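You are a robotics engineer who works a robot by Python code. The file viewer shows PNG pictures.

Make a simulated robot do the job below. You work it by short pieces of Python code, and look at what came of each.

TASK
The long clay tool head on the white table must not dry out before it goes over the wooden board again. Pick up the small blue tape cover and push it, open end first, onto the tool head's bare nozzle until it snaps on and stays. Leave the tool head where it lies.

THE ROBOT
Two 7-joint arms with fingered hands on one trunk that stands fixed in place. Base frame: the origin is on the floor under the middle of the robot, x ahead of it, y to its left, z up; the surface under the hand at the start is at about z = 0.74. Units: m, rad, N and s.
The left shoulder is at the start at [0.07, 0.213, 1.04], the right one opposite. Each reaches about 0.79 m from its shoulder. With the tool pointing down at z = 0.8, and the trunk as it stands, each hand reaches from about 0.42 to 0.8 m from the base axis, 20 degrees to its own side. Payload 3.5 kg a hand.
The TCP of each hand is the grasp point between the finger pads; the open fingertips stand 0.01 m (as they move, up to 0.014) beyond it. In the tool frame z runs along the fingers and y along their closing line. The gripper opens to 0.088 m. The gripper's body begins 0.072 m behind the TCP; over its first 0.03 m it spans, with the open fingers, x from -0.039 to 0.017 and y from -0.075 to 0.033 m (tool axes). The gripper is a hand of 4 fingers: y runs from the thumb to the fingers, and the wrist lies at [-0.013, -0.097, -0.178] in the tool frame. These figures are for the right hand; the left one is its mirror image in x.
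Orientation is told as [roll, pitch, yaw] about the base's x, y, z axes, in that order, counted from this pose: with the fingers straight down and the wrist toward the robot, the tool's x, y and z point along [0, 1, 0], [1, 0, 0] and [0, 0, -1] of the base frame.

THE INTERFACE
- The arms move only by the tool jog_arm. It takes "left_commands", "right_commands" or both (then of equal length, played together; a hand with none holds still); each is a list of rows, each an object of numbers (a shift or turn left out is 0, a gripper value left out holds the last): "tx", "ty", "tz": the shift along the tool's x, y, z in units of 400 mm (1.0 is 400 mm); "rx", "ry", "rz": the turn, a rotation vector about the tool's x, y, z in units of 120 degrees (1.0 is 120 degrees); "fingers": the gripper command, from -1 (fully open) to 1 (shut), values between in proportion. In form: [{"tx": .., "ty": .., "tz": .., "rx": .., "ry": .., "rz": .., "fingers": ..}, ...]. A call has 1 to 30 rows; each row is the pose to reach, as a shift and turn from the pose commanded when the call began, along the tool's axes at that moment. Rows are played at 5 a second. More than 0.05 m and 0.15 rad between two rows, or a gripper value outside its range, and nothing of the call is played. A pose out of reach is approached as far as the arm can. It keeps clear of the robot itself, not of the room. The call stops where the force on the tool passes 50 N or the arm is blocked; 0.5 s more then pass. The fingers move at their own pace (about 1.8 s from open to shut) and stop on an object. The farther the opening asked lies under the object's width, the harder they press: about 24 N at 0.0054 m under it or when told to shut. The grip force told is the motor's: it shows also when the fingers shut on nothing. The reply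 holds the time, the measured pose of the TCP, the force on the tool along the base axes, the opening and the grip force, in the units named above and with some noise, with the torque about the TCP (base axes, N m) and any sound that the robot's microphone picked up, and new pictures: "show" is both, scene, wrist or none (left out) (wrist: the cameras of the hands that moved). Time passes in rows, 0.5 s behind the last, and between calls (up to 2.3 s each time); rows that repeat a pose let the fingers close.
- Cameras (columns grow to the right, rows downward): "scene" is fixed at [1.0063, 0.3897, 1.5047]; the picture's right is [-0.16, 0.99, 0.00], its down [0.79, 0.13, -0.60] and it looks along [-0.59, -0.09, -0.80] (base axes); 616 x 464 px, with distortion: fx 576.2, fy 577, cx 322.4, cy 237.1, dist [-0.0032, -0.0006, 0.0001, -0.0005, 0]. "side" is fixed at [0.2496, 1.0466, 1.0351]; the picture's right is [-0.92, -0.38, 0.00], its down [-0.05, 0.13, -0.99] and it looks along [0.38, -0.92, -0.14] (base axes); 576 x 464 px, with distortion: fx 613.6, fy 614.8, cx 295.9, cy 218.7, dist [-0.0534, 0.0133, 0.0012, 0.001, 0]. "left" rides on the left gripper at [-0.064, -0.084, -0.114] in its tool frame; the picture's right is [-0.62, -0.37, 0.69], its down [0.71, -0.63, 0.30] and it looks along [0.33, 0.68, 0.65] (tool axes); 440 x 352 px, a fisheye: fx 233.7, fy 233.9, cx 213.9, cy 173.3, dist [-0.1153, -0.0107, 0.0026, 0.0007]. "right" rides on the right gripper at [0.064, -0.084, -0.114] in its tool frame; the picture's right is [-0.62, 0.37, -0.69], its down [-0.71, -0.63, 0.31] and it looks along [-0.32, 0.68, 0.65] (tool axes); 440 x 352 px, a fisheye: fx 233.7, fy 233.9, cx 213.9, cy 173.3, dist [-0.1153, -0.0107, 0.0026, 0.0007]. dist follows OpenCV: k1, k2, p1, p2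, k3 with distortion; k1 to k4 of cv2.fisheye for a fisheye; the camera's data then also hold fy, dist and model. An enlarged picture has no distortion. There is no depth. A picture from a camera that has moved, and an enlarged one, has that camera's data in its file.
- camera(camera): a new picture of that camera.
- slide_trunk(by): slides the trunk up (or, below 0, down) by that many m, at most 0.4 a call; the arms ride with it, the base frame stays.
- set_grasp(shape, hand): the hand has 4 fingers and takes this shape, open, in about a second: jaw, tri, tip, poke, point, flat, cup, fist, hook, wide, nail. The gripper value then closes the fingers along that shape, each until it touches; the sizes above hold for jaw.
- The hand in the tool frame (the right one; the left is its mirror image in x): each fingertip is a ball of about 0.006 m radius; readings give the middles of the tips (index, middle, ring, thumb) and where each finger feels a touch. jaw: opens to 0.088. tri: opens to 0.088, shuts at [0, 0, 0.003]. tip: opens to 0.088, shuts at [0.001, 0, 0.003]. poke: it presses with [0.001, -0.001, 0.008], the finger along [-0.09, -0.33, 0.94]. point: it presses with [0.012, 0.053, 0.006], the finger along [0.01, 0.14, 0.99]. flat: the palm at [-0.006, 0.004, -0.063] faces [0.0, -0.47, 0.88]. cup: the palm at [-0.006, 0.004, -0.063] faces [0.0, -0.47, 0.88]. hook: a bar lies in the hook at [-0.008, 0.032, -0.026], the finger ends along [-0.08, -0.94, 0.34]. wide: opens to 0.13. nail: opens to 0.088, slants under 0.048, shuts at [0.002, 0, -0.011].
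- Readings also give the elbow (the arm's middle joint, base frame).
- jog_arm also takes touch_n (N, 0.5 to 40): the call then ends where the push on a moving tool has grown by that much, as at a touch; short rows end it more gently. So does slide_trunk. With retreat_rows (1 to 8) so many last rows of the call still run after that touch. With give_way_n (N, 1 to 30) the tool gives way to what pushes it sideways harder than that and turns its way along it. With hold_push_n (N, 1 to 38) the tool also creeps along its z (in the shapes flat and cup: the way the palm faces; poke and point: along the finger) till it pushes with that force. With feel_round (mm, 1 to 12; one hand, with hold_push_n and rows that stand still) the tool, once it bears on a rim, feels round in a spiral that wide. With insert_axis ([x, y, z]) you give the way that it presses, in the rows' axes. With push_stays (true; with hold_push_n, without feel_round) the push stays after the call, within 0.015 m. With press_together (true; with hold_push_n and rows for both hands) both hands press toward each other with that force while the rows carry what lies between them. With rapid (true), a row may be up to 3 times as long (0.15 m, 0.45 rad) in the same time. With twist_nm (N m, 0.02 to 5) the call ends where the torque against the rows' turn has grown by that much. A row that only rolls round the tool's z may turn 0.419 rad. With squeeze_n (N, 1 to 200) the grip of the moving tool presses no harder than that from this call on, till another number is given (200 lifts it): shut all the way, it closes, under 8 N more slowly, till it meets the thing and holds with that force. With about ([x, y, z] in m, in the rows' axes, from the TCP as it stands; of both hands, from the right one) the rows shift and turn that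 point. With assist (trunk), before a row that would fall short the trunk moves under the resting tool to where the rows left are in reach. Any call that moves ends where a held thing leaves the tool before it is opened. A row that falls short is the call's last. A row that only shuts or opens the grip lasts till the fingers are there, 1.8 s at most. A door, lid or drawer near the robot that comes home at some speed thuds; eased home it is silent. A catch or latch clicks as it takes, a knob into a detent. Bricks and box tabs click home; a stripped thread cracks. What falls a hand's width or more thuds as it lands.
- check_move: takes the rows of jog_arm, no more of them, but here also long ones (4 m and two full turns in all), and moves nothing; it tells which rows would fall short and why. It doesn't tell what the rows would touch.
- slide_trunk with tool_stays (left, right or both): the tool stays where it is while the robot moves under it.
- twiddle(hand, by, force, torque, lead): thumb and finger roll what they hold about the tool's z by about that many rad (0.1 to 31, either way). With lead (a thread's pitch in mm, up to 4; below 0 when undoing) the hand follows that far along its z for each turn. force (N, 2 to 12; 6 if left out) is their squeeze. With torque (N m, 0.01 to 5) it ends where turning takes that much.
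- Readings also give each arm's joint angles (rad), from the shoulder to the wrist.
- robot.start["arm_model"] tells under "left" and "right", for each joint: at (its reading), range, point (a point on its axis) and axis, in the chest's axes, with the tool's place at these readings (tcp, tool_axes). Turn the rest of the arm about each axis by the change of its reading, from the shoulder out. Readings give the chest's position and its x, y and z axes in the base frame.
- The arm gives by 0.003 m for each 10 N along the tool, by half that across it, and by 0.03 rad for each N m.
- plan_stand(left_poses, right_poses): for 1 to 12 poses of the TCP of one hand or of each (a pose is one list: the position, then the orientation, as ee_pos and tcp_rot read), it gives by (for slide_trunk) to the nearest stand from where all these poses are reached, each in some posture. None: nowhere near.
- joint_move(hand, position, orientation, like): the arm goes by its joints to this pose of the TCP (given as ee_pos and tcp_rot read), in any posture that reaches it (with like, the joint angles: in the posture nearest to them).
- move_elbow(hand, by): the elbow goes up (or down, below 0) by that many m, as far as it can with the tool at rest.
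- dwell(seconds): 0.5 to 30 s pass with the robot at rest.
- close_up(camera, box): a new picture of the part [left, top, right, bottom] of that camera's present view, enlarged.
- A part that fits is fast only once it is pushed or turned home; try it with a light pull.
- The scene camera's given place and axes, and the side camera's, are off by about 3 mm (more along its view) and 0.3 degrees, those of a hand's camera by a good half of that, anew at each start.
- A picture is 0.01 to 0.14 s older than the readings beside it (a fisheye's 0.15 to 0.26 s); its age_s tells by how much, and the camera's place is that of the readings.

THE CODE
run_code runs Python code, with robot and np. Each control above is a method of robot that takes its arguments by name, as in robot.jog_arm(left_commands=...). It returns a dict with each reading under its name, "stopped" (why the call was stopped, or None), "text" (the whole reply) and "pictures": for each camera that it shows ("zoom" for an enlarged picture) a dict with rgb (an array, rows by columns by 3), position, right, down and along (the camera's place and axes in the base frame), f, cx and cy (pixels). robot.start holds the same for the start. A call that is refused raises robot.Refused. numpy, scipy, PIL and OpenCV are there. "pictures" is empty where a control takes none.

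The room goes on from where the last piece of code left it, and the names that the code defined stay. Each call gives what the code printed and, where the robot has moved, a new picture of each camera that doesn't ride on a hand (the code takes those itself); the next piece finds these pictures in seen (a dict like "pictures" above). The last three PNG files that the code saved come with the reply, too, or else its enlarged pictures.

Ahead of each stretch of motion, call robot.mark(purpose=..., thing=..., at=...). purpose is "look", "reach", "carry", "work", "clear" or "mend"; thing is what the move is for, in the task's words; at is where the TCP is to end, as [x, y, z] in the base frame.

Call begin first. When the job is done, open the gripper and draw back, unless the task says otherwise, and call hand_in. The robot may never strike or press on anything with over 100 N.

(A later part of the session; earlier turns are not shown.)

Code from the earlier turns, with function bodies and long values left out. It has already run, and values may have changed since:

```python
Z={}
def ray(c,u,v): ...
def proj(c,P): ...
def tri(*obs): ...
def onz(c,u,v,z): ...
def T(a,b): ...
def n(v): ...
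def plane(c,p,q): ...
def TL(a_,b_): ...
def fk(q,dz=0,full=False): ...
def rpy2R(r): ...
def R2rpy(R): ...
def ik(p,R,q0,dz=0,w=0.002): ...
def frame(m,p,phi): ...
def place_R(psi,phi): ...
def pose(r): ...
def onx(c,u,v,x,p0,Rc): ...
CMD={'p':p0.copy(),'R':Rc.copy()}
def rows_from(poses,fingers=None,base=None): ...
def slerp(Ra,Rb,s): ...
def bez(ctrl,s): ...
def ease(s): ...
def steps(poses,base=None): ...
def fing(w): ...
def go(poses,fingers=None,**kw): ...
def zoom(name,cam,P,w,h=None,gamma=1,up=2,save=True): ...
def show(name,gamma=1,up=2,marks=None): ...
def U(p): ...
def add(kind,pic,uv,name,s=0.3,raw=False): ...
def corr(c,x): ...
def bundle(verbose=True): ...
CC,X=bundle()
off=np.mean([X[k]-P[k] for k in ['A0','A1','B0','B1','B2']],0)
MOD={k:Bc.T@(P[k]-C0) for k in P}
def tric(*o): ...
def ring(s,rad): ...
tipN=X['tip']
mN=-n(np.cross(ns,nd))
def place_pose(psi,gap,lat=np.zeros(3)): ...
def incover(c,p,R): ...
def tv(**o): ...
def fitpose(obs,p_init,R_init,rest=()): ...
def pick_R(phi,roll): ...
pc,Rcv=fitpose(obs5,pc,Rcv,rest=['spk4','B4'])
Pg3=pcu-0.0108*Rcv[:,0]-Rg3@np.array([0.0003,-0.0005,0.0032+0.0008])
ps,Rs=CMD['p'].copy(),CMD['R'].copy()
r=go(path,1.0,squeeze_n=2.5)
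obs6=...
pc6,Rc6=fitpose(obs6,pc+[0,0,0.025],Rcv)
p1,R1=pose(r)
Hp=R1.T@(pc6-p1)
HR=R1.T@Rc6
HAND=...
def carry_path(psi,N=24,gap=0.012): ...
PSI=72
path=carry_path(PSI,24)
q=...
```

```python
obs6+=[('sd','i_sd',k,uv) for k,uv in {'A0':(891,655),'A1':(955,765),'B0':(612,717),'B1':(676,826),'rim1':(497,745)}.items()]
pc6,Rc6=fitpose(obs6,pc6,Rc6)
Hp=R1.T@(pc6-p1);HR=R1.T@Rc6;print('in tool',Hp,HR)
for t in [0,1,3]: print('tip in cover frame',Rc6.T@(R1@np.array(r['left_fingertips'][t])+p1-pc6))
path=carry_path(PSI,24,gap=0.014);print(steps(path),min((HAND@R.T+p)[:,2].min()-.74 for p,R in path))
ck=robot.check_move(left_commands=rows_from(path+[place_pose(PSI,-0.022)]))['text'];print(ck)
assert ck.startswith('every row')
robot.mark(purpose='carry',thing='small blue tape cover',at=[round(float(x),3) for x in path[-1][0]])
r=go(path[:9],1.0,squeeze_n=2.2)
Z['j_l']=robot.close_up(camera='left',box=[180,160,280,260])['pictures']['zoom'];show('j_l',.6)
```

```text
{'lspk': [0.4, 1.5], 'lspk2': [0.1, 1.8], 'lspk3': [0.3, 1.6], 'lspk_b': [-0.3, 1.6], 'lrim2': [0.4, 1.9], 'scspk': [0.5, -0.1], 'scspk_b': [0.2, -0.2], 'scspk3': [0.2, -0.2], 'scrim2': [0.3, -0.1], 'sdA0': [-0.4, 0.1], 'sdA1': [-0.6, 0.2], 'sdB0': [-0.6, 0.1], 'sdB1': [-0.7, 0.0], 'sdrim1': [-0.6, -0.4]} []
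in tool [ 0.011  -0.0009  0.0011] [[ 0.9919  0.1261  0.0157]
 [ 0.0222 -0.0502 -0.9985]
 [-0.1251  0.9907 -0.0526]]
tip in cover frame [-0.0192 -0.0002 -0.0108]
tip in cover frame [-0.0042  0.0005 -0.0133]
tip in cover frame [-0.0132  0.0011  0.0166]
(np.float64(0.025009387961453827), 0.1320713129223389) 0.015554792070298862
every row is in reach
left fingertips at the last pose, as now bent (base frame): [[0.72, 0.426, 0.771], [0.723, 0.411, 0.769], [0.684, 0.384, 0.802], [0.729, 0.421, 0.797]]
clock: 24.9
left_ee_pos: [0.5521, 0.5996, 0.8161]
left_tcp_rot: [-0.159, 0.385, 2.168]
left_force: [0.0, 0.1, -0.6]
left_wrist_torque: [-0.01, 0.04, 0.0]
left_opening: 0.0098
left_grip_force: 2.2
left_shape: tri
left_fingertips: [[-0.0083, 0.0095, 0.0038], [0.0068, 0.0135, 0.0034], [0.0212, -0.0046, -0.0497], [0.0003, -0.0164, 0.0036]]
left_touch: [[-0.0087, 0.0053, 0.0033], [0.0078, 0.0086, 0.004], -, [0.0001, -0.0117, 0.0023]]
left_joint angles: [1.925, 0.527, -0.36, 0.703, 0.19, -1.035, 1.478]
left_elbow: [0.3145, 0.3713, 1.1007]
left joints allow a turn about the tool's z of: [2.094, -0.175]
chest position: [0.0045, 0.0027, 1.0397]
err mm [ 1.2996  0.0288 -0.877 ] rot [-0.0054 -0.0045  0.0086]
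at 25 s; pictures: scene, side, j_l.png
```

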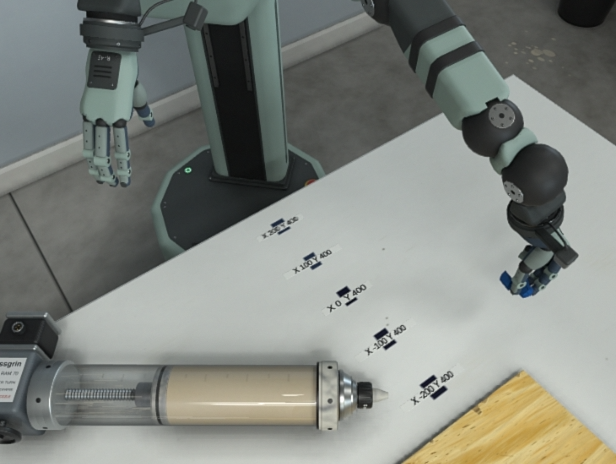

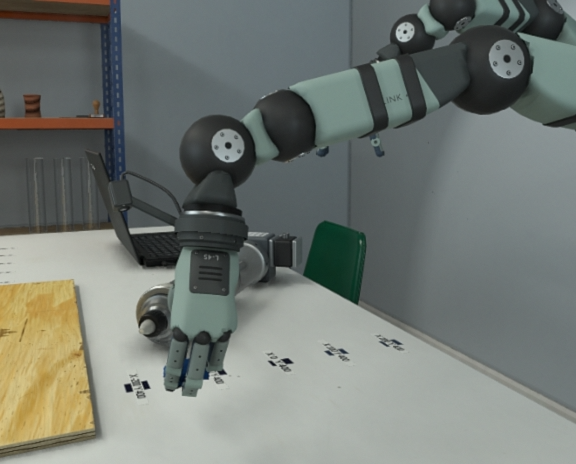

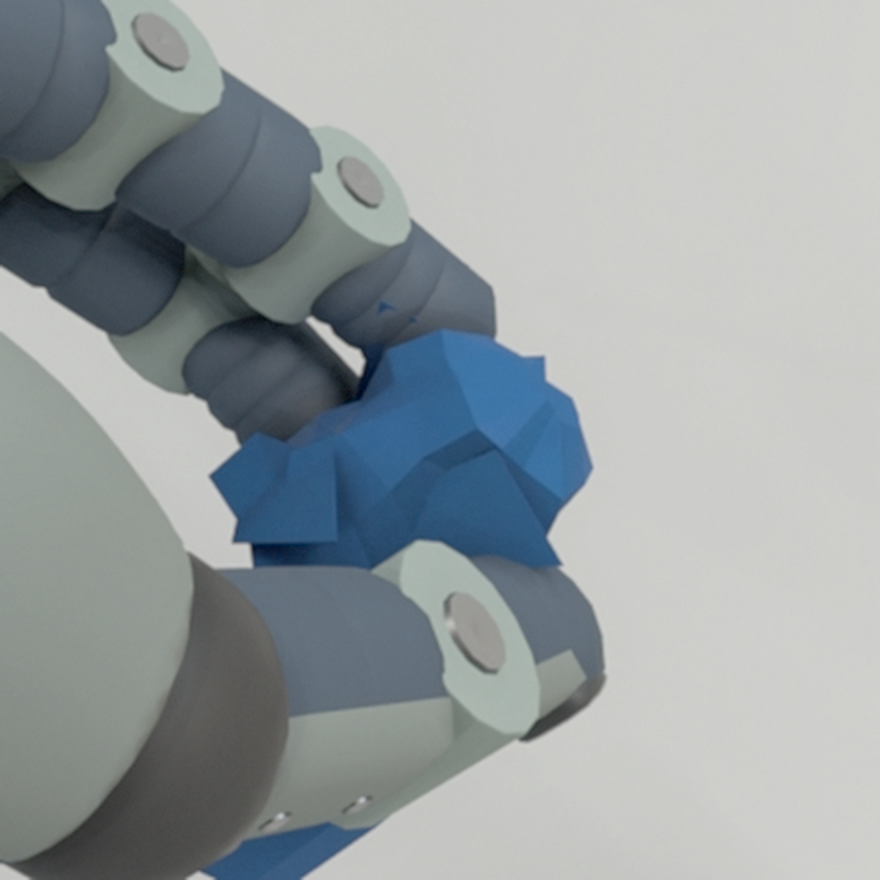

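```python
r=go(path[9:],1.0,squeeze_n=2.2)
Q0=tipN-0.012*mN-off
zoom('k_sc','scene',Q0,76,gamma=.7);zoom('k_sd','side',Q0,70,gamma=.6)
Z['k_l']=robot.close_up(camera='left',box=[150,160,290,300])['pictures']['zoom'];show('k_l',.6)
```

```text
clock: 28.4
left_ee_pos: [0.7159, 0.4527, 0.7807]
left_tcp_rot: [-0.044, 1.26, -2.901]
left_force: [-0.8, -0.3, -0.4]
left_wrist_torque: [-0.02, -0.02, 0.01]
left_opening: 0.0097
left_grip_force: 2.0
left_shape: tri
left_fingertips: [[-0.0083, 0.0095, 0.0038], [0.0068, 0.0135, 0.0034], [0.0212, -0.0046, -0.0497], [0.0003, -0.0164, 0.0036]]
left_touch: [[-0.0081, 0.0064, 0.0028], [0.0084, 0.0073, 0.0042], -, [0.0006, -0.0119, 0.0038]]
left_joint angles: [1.778, 0.531, 0.506, 0.85, 0.431, -0.232, 2.553]
left_elbow: [0.33, 0.3508, 1.0695]
left joints allow a turn about the tool's z of: [5.76, -2.094]
chest position: [0.0047, 0.0024, 1.0397]
err mm [ 0.1325 -0.0845 -1.0412] rot [-0.0013 -0.0018  0.0016]
at 28 s; pictures: scene, side, k_sc.png, k_sd.png, k_l.png
```

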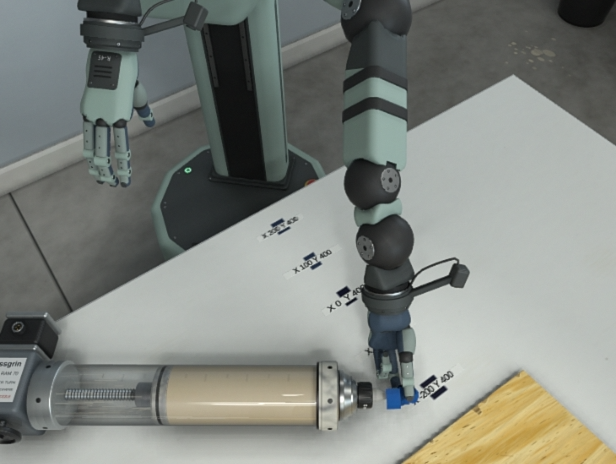

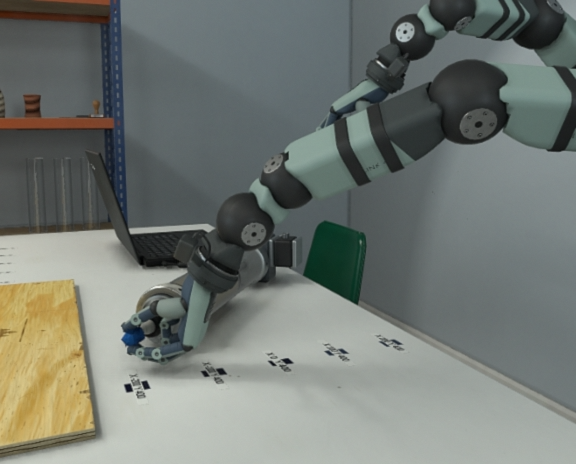

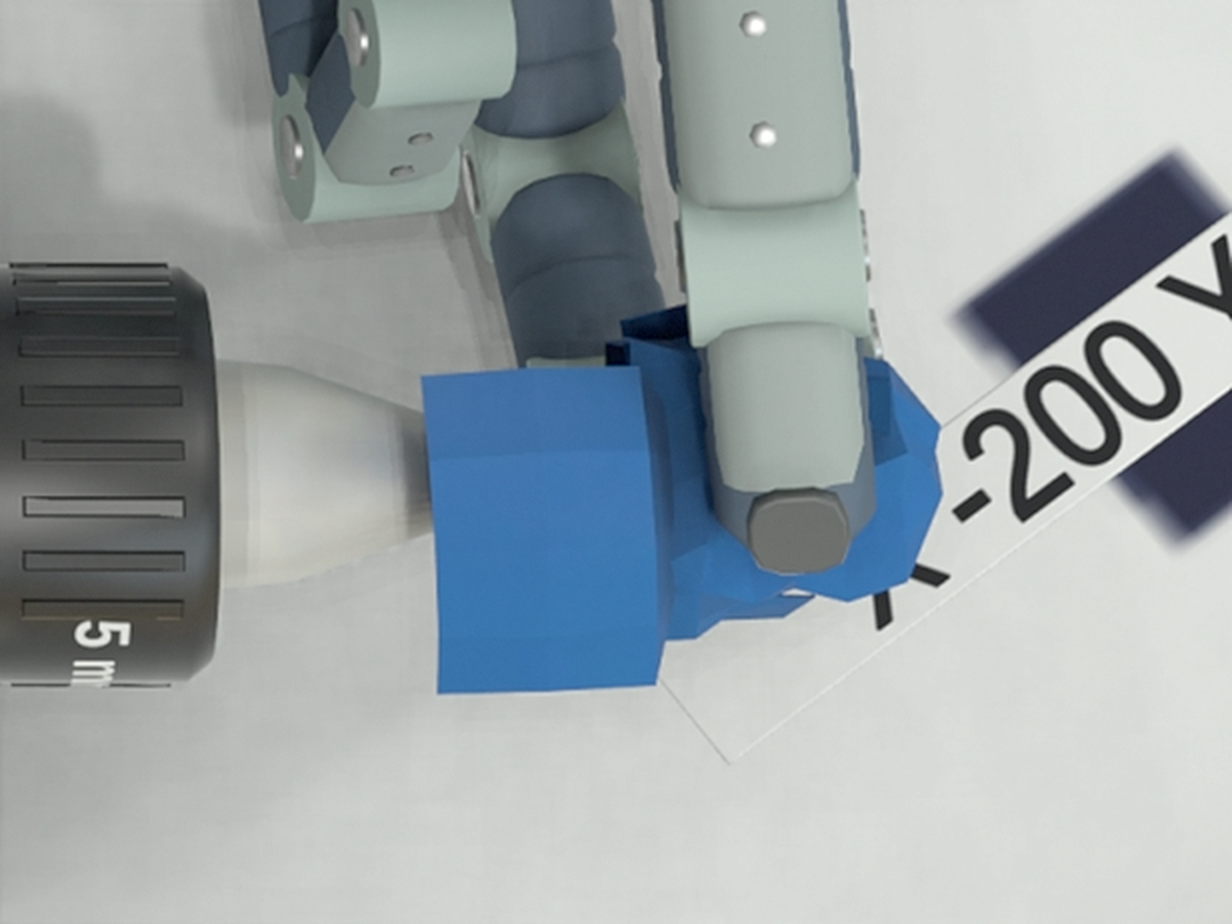

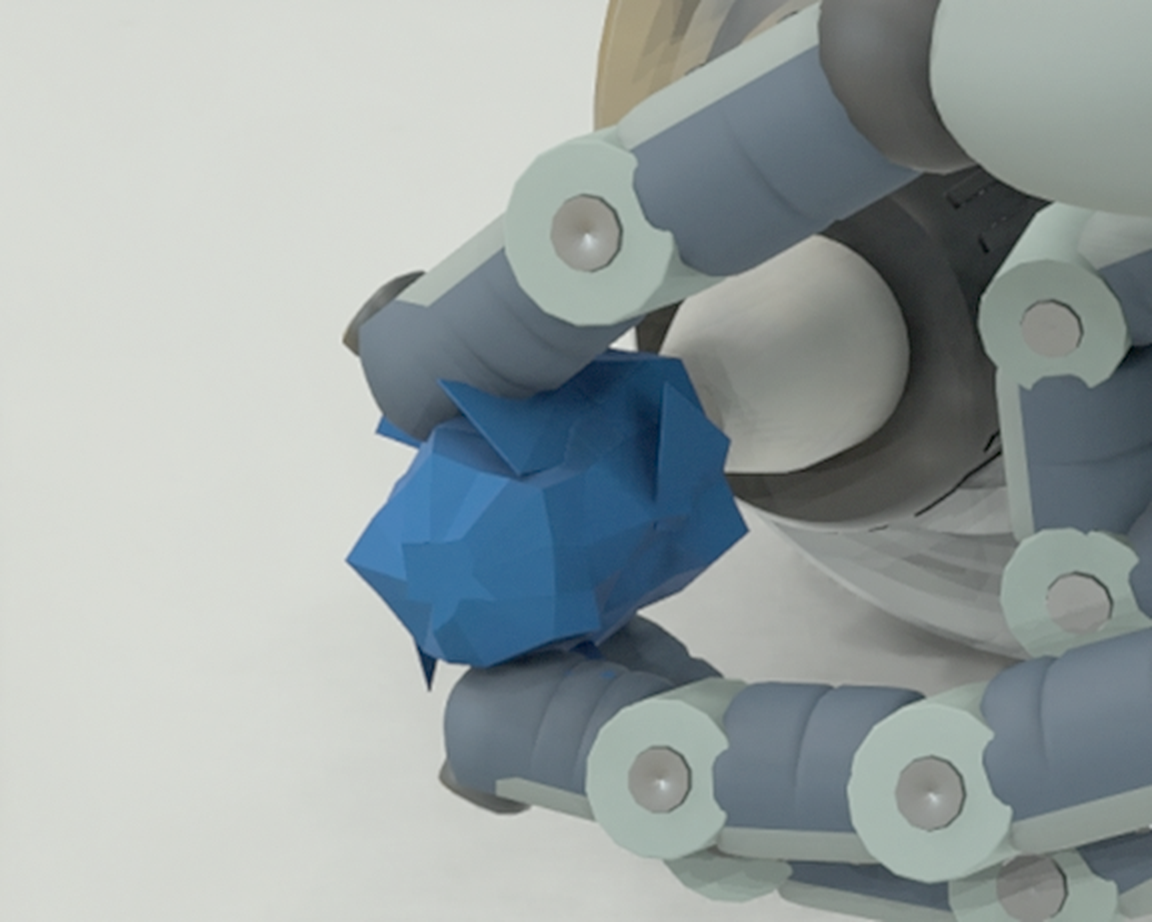

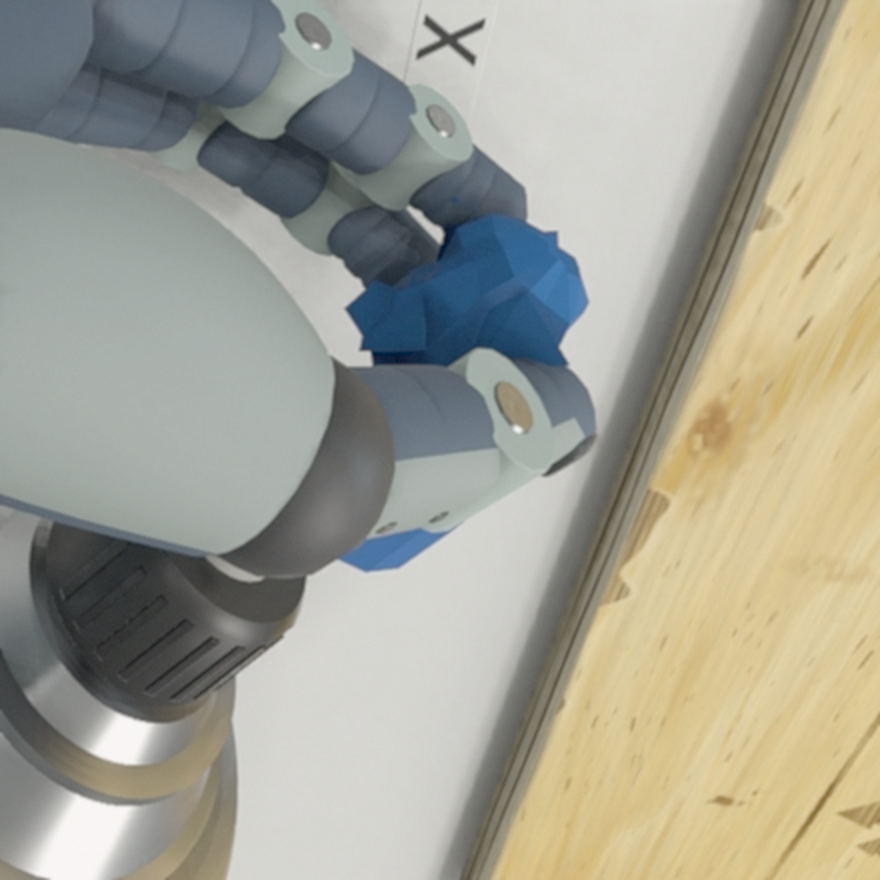

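```python
p1,R1=pose(r)
obs7=[('sc','k_sc',k,uv) for k,uv in {'A0':(422,377),'A1':(429,459),'A4':(438,694),'B0':(639,366),'B1':(649,451),'B4':(657,684)}.items()]+[('sd','k_sd',k,uv) for k,uv in {'spk':(439,379),'spk_b':(523,475),'spk2':(666,384),'spk3':(611,676),'spk4':(429,691),'bulge':(346,560),'rim2':(748,531),'rim1':(682,359),'B4':(376,432)}.items()]
pc7,Rc7=fitpose(obs7,p1+R1@Hp,R1@HR)
fN=n(np.cross([0,0,1],mN));uN=np.cross(mN,fN);BN=np.c_[mN,fN,uN];print(BN.T)
print('mouth (along, fwd, up) mm',BN.T@(pc7-tipN)*1000,'axis',BN.T@Rc7[:,0])
print('in tool',R1.T@(pc7-p1),R1.T@Rc7[:,0])
for k in ['A0','A1','A2','A3','A4','B0','B2','B4','rim1','rim2','rimA','end']:
    q=BN.T@(Rc7@MOD[k]+pc7-tipN)*1000;print(k,q.round(1),np.hypot(*q[1:]).round(1))
for t in range(4): print('tip',(BN.T@(R1@np.array(r['left_fingertips'][t])+p1-tipN)*1000).round(1))
th=np.linspace(0,2*np.pi,24,endpoint=False)
def nring(s,rad): return np.c_[np.full(24,s),rad*np.cos(th),rad*np.sin(th)]@BN.T+tipN
for k,kind in [('k_sc','sc'),('k_sd','sd'),('k_l','l')]:
    Z[k+'c']=corr(Z[k],CC[kind]);show(k+'c',.6,2,np.r_[nring(0,.00385)[::2],nring(0.02,.00915),nring(0.022,.0168)])
```

```text
{'scA0': [-0.1, -0.1], 'scA1': [-0.0, 0.0], 'scA4': [0.1, -0.4], 'scB0': [-0.2, 0.3], 'scB1': [-0.2, 0.1], 'scB4': [0.5, -0.2], 'sdspk': [-0.0, 0.1], 'sdspk_b': [-0.5, 0.0], 'sdspk2': [0.2, -0.1], 'sdspk3': [-0.0, -0.1], 'sdspk4': [0.8, 0.1], 'sdbulge': [-0.1, 0.1], 'sdrim2': [0.0, 0.1], 'sdrim1': [0.0, 0.3], 'sdB4': [-0.4, -0.8]} []
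[[ 0.154  -0.9881  0.0022]
 [ 0.9881  0.154  -0.    ]
 [-0.0003  0.0021  1.    ]]
mouth (along, fwd, up) mm [-13.425    0.2767  -1.0285] axis [ 0.999   0.0231 -0.0375]
in tool [ 0.0115 -0.0009  0.0011] [ 0.9943  0.0529 -0.0928]
A0 [ 4.9 -1.8 16.6] 16.7
A1 [ 4.7  5.1 16.3] 17.0
A2 [ 4.3 11.3 13.1] 17.3
A3 [ 3.7 16.3  7.9] 18.1
A4 [ 3.3 18.5  1.4] 18.6
B0 [-12.6  -2.3  17. ] 17.1
B2 [-13.2  11.1  14. ] 17.8
B4 [-14.6  18.6   3.4] 18.9
rim1 [-13.4  -7.6   9.9] 12.5
rim2 [-13.4 -12.7  -3.2] 13.1
rimA [-12.9  10.7  -6.4] 12.5
end [-39.3  -0.9   1.3] 1.6
tip [-33.1  -2.9 -11.4]
tip [-18.   -2.6 -15.3]
tip [  2.6 -45.3  17.9]
tip [-25.2   5.9  13.2]
at 28 s; pictures: k_scc.png, k_sdc.png, k_lc.png
```

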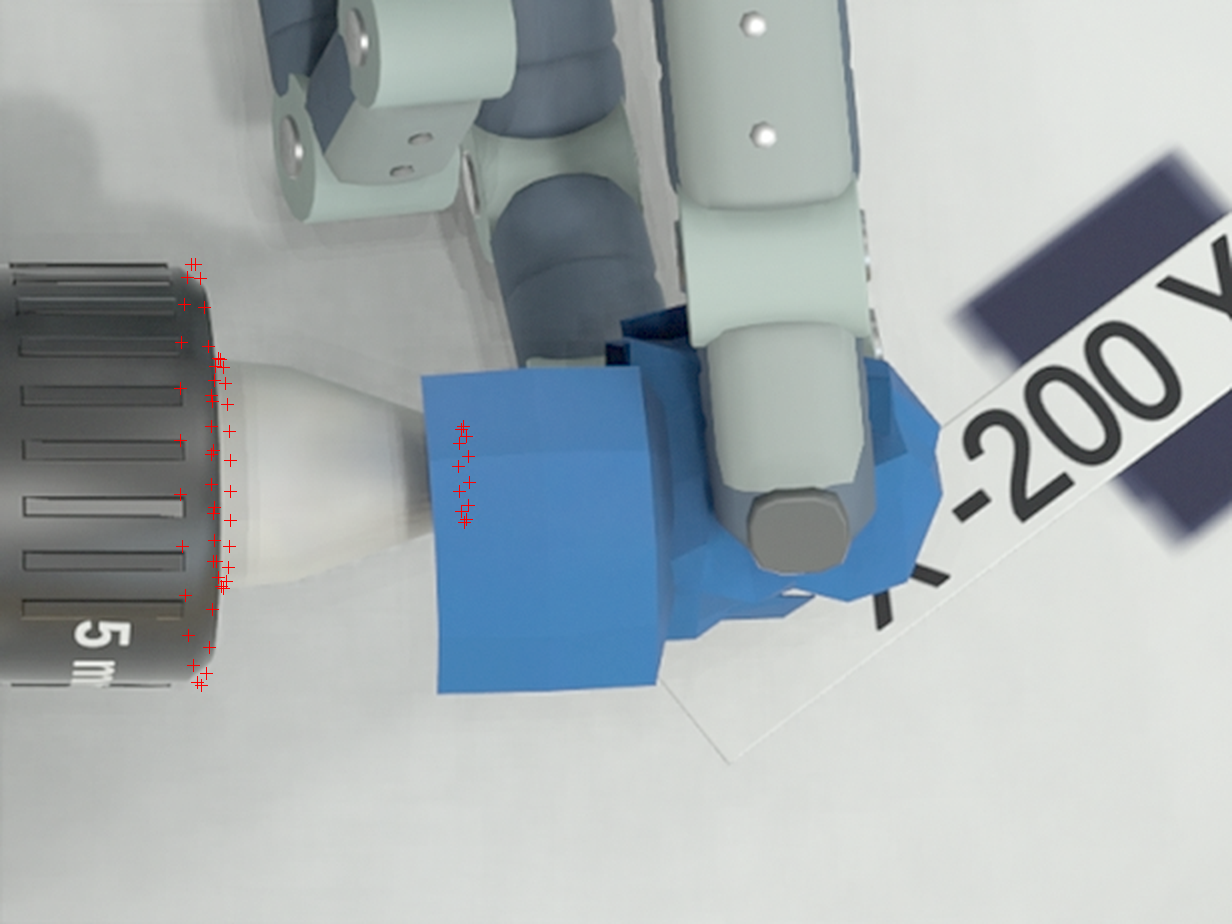

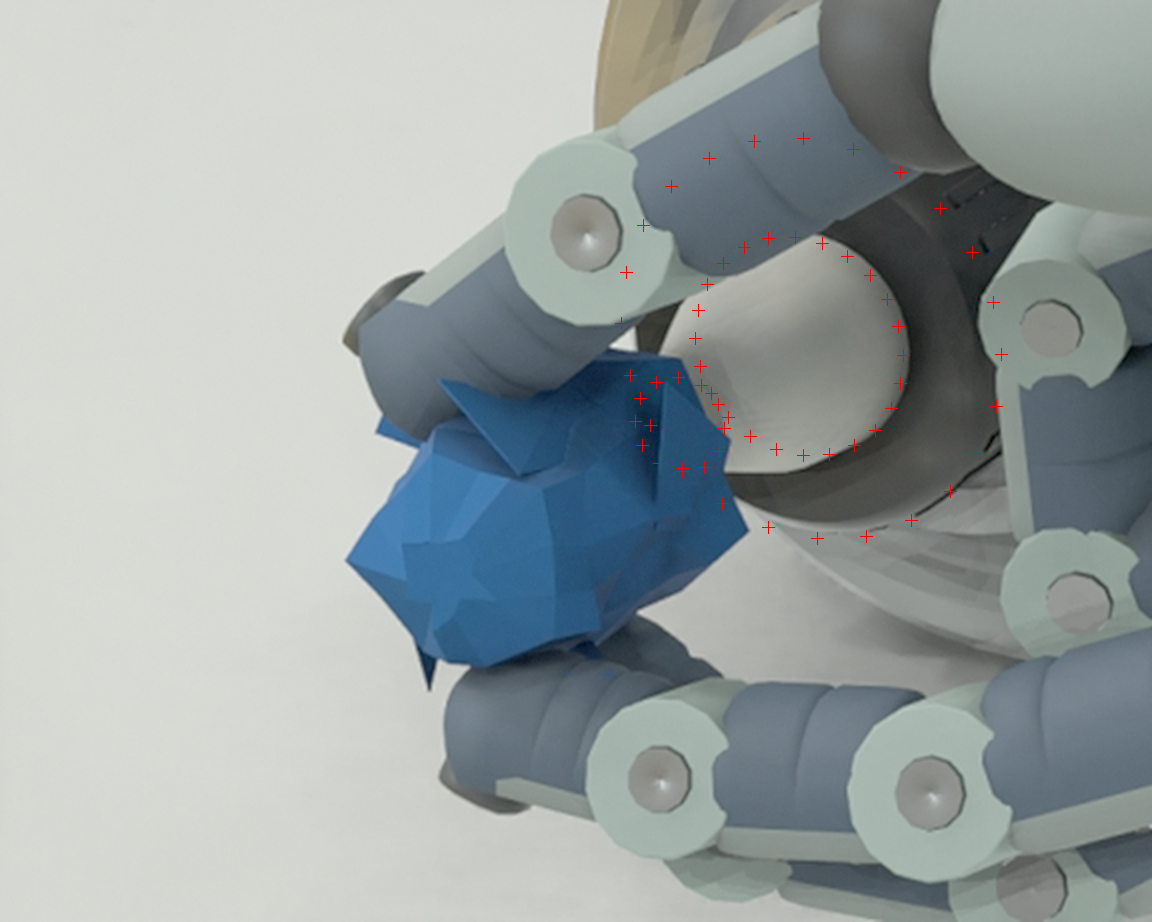

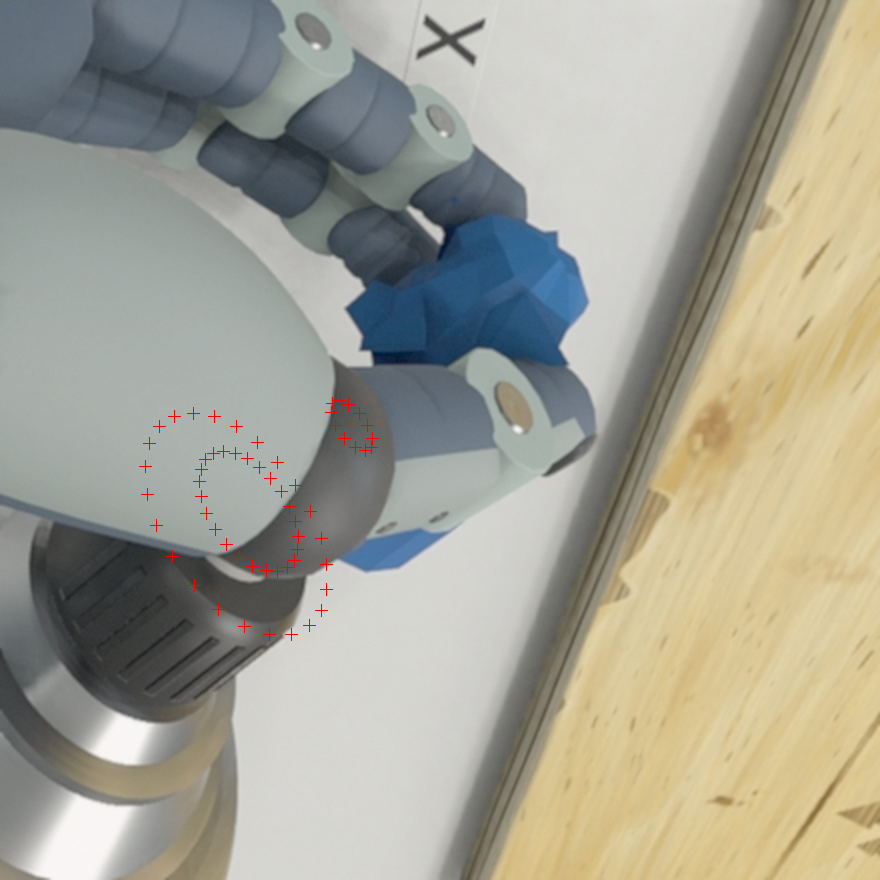

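```python
Hp=R1.T@(pc7-p1);HR=R1.T@Rc7
errp=p1-CMD['p'];errR=R1@CMD['R'].T
LAT=fN*0.0003+uN*0.0007
def ins(depth):
    p,R=place_pose(PSI,-depth,LAT);return p-errp,errR.T@R
print(steps([ins(-0.0134)]))
ps,Rs=CMD['p'].copy(),CMD['R'].copy()
pa,Ra=ins(-0.009)
path=[((ps+pa)/2,slerp(Rs,Ra,.5)),(pa,Ra)]+[ins(d) for d in [-0.005,-0.001,0.003,0.006,0.009,0.011]]
robot.mark(purpose='work',thing='small blue tape cover onto the nozzle',at=[round(float(x),3) for x in ins(0.02)[0]])
r=go(path,1.0,squeeze_n=2.2,touch_n=2.0)
Q0=tipN+0.004*mN-off
zoom('m_sc','scene',Q0,70,gamma=.7);zoom('m_sd','side',Q0,60,gamma=.6)
Z['m_l']=robot.close_up(camera='left',box=[160,170,280,290])['pictures']['zoom'];show('m_l',.6)
```

```text
(np.float64(0.00133348408245409), 0.04414168970207376)
clock: 30.4
left_ee_pos: [0.72, 0.4279, 0.7839]
left_tcp_rot: [0.078, 1.254, -2.805]
left_force: [0.1, -0.2, -0.5]
left_wrist_torque: [0.03, 0.03, -0.03]
left_opening: 0.0097
left_grip_force: 2.3
left_shape: tri
left_fingertips: [[-0.0083, 0.0095, 0.0038], [0.0068, 0.0135, 0.0034], [0.0212, -0.0046, -0.0497], [0.0003, -0.0164, 0.0036]]
left_touch: [[-0.0088, 0.0063, 0.0032], [0.0085, 0.0077, 0.0037], -, [-0.0002, -0.0122, 0.0032]]
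left_joint angles: [1.792, 0.524, 0.534, 0.887, 0.433, -0.227, 2.566]
left_elbow: [0.3313, 0.3468, 1.0723]
left joints allow a turn about the tool's z of: [5.76, -1.92]
chest position: [0.0048, 0.0023, 1.0397]
err mm [ 0.1978 -0.8389  0.8033] rot [-0.0022  0.0008  0.0047]
at 30 s; pictures: scene, side, m_sc.png, m_sd.png, m_l.png
```

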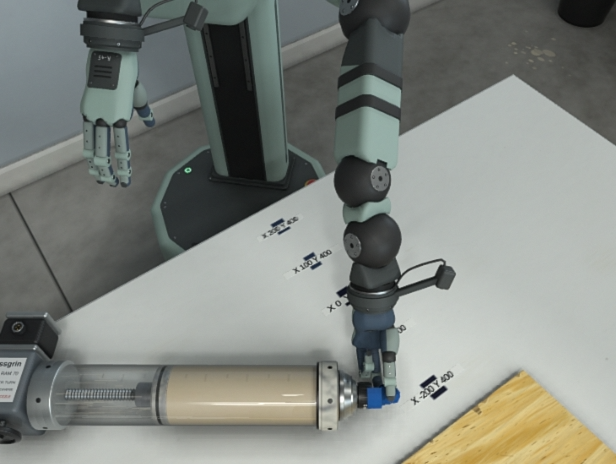

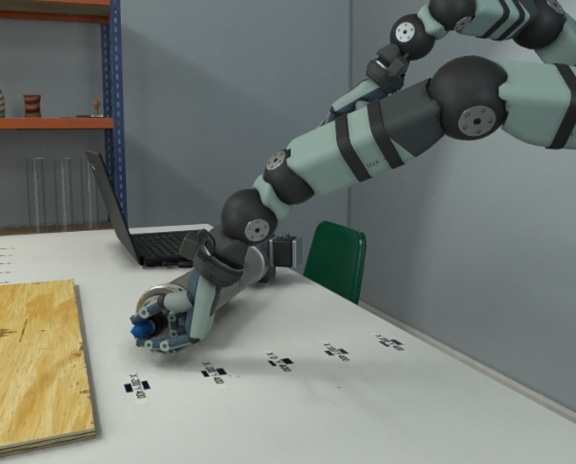

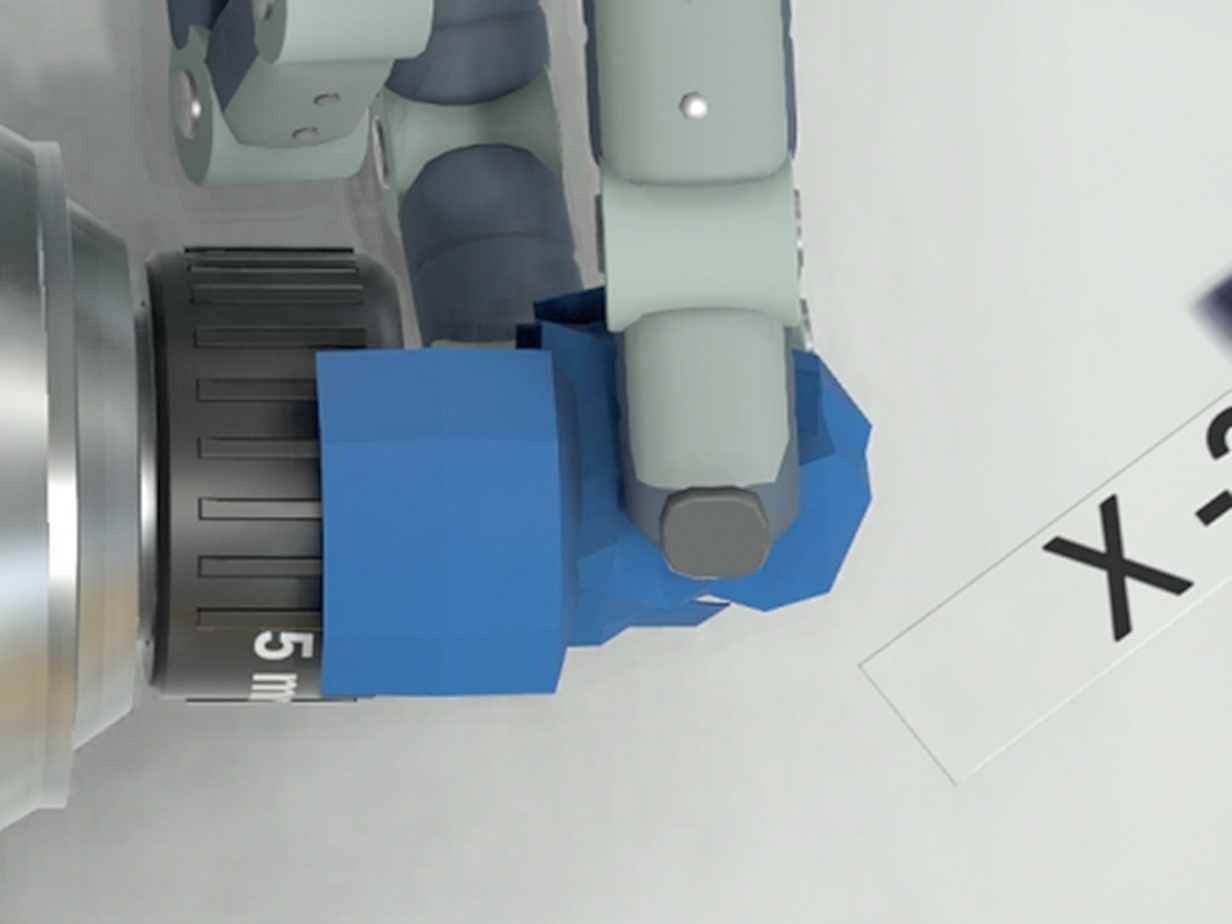

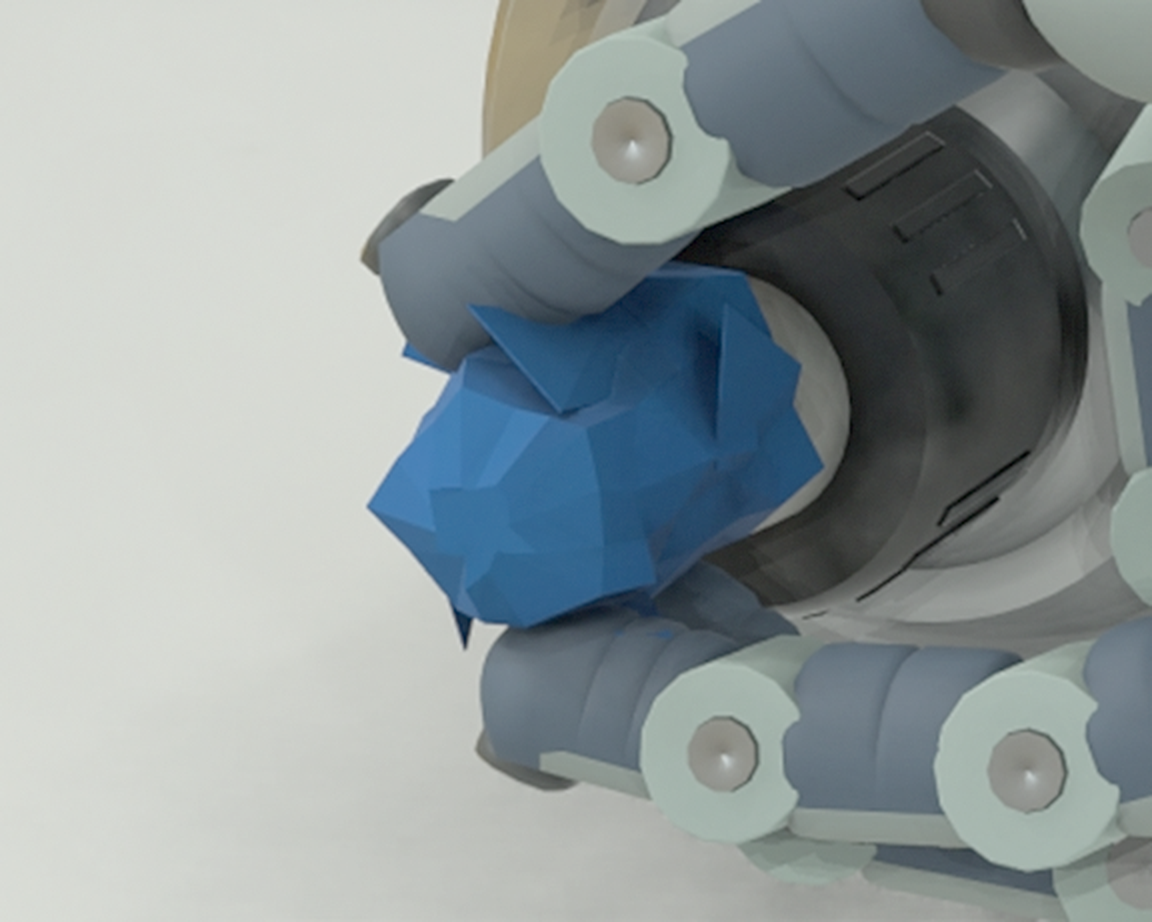

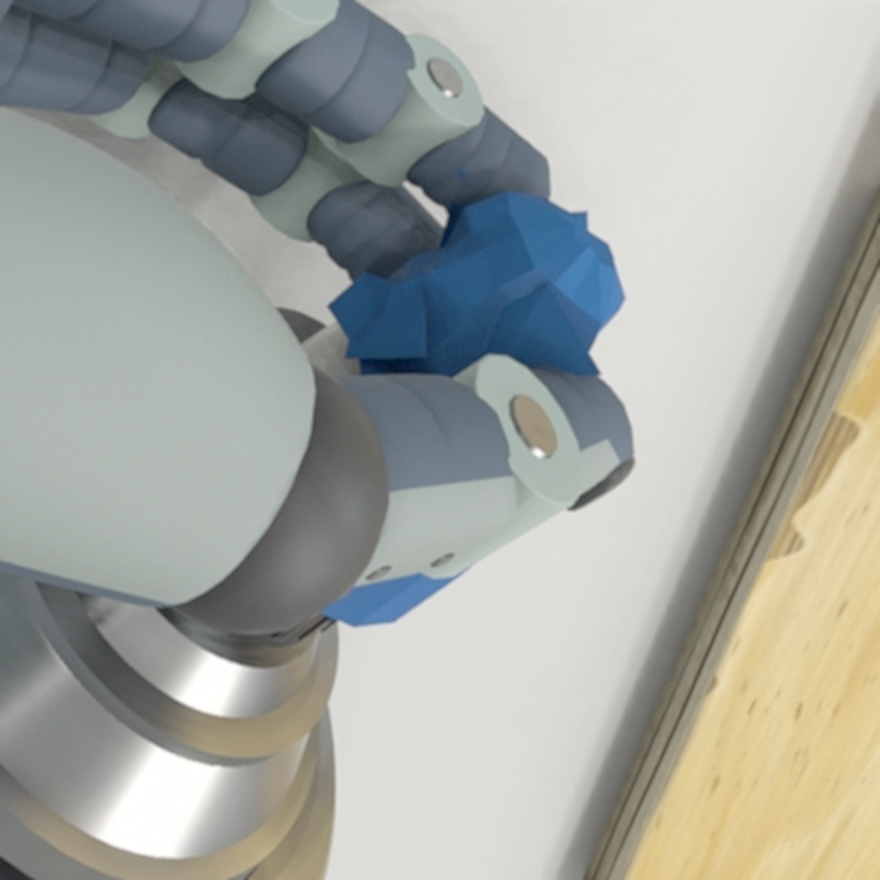

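```python
p1,R1=pose(r)
obs8=[('sc','m_sc',k,uv) for k,uv in {'A0':(316,352),'A1':(320,444),'A4':(322,696),'B0':(551,351),'B1':(556,441),'B4':(556,692)}.items()]+[('sd','m_sd',k,uv) for k,uv in {'spk':(470,305),'spk_b':(562,413),'spk2':(725,304),'spk3':(668,636),'spk4':(465,650),'bulge':(367,506),'rim2':(824,467),'rim1':(744,273),'B4':(403,355)}.items()]
pc8,Rc8=fitpose(obs8,p1+R1@Hp,R1@HR)
print('mouth (along, fwd, up) mm',BN.T@(pc8-tipN)*1000,'axis',BN.T@Rc8[:,0])
print('in tool',R1.T@(pc8-p1),R1.T@Rc8[:,0])
for t in range(4): print('tip',(BN.T@(R1@np.array(r['left_fingertips'][t])+p1-tipN)*1000).round(1))
for k,kind in [('m_sc','sc'),('m_sd','sd')]:
    Z[k+'c']=corr(Z[k],CC[kind]);show(k+'c',.6,2,np.r_[nring(0.02,.00915),nring(0.022,.0168)])
```

```text
{'scA0': [-0.1, 0.1], 'scA1': [0.0, -0.1], 'scA4': [-0.0, -0.5], 'scB0': [-0.3, 0.2], 'scB1': [-0.1, 0.1], 'scB4': [0.5, -0.2], 'sdspk': [-0.1, 0.0], 'sdspk_b': [-0.3, -0.0], 'sdspk2': [0.2, -0.0], 'sdspk3': [-0.0, -0.1], 'sdspk4': [0.9, 0.1], 'sdbulge': [-0.0, 0.1], 'sdrim2': [-0.1, 0.1], 'sdrim1': [0.0, 0.4], 'sdB4': [-0.5, -0.7]} []
mouth (along, fwd, up) mm [10.9085  0.6713  1.5701] axis [ 1.      0.0042 -0.0002]
in tool [ 0.0106 -0.0001  0.0019] [ 0.9944  0.0533 -0.0915]
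tip [-7.6 -2.5 -8.6]
tip [  7.7  -2.5 -11.9]
tip [ 26.1 -45.6  22.1]
tip [-0.4  6.2 16.3]
at 30 s; pictures: m_scc.png, m_sdc.png
```

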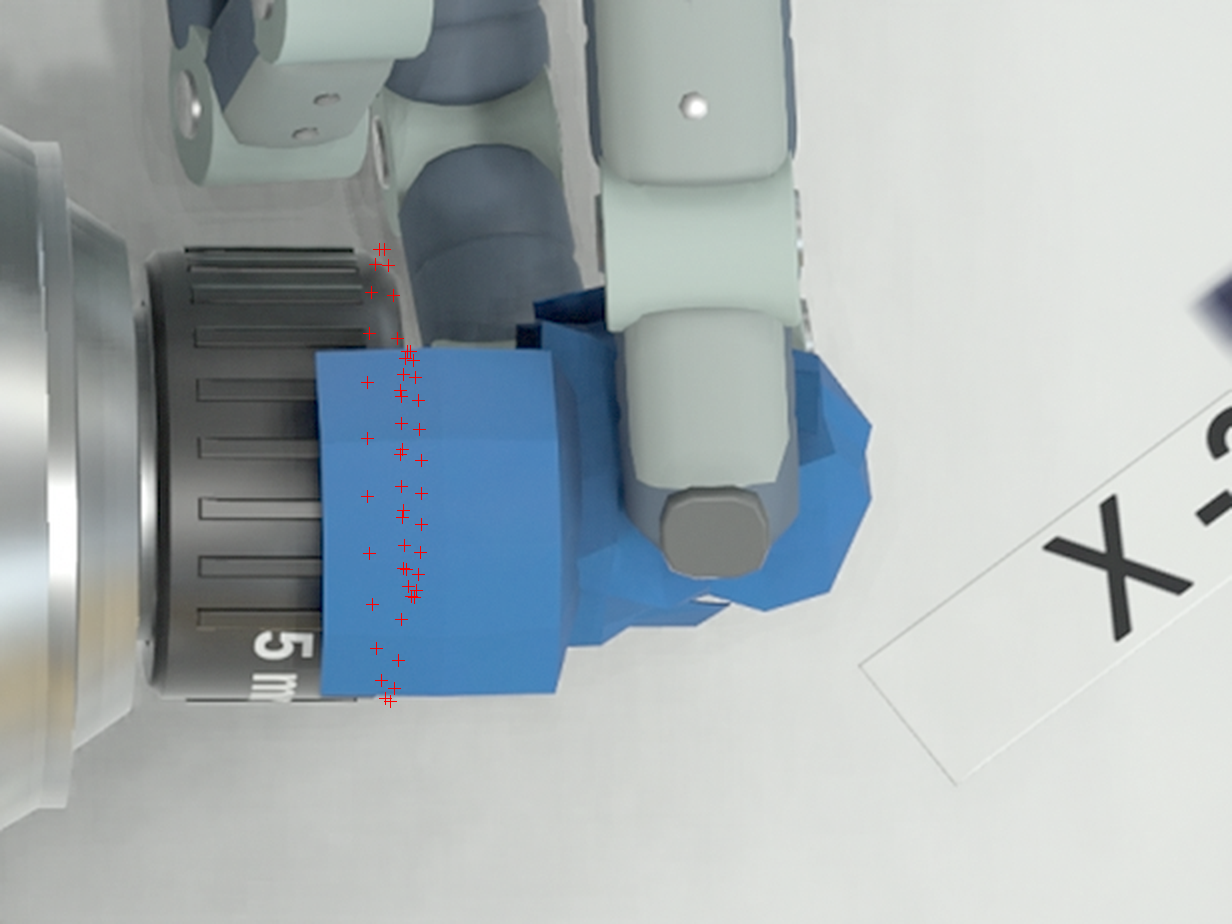

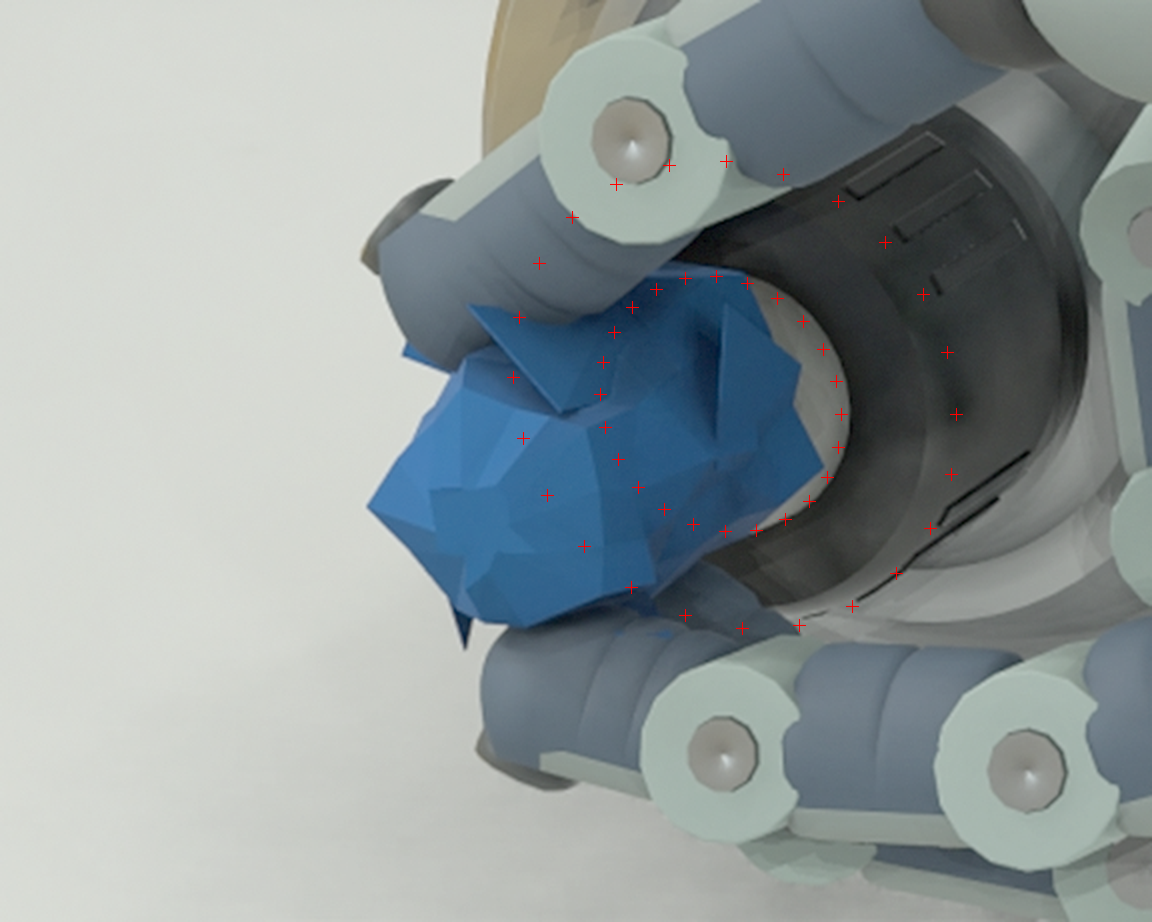

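```python
ps,Rs=CMD['p'].copy(),CMD['R'].copy()
lat=-0.0013*uN-0.0006*fN
path=[(ps+lat*min(1,(i+1)/2)+mN*d,Rs) for i,d in enumerate([0.0015,0.003,0.0045,0.006,0.0075,0.009,0.010])]
r=go(path,1.0,squeeze_n=2.2,touch_n=4.0)
p1,R1=pose(r);print('F (along,fwd,up)',BN.T@np.array(r['left_force']),'tcp',BN.T@(p1-tipN)*1000)
Q0=tipN+0.008*mN-off
zoom('n_sc','scene',Q0,70,gamma=.7);zoom('n_sd','side',Q0,60,gamma=.6)
Z['n_l']=robot.close_up(camera='left',box=[160,170,280,290])['pictures']['zoom'];show('n_l',.6)
```

```text
clock: 32.3
left_ee_pos: [0.7214, 0.42, 0.7811]
left_tcp_rot: [0.078, 1.254, -2.805]
left_force: [0.3, 0.6, 0.0]
left_wrist_torque: [0.0, -0.01, 0.01]
left_opening: 0.0098
left_grip_force: 2.8
left_shape: tri
left_fingertips: [[-0.0083, 0.0095, 0.0038], [0.0066, 0.0116, 0.0034], [0.0212, -0.0046, -0.0497], [0.0003, -0.0164, 0.0036]]
left_touch: [[-0.0075, 0.0056, 0.0029], [0.0072, 0.0092, 0.0036], -, [-0.0001, -0.0115, 0.0032]]
left_joint angles: [1.789, 0.511, 0.543, 0.897, 0.442, -0.211, 2.578]
left_elbow: [0.3301, 0.344, 1.0718]
left joints allow a turn about the tool's z of: [5.76, -1.92]
chest position: [0.0047, 0.0023, 1.0397]
err mm [ 0.6504  1.237  -0.7184] rot [-0.0022  0.0008  0.0047]
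F (along,fwd,up) [-0.5467  0.3888  0.0012] tcp [ 8.5349 -2.1194 -1.013 ]
at 32 s; pictures: scene, side, n_sc.png, n_sd.png, n_l.png
```

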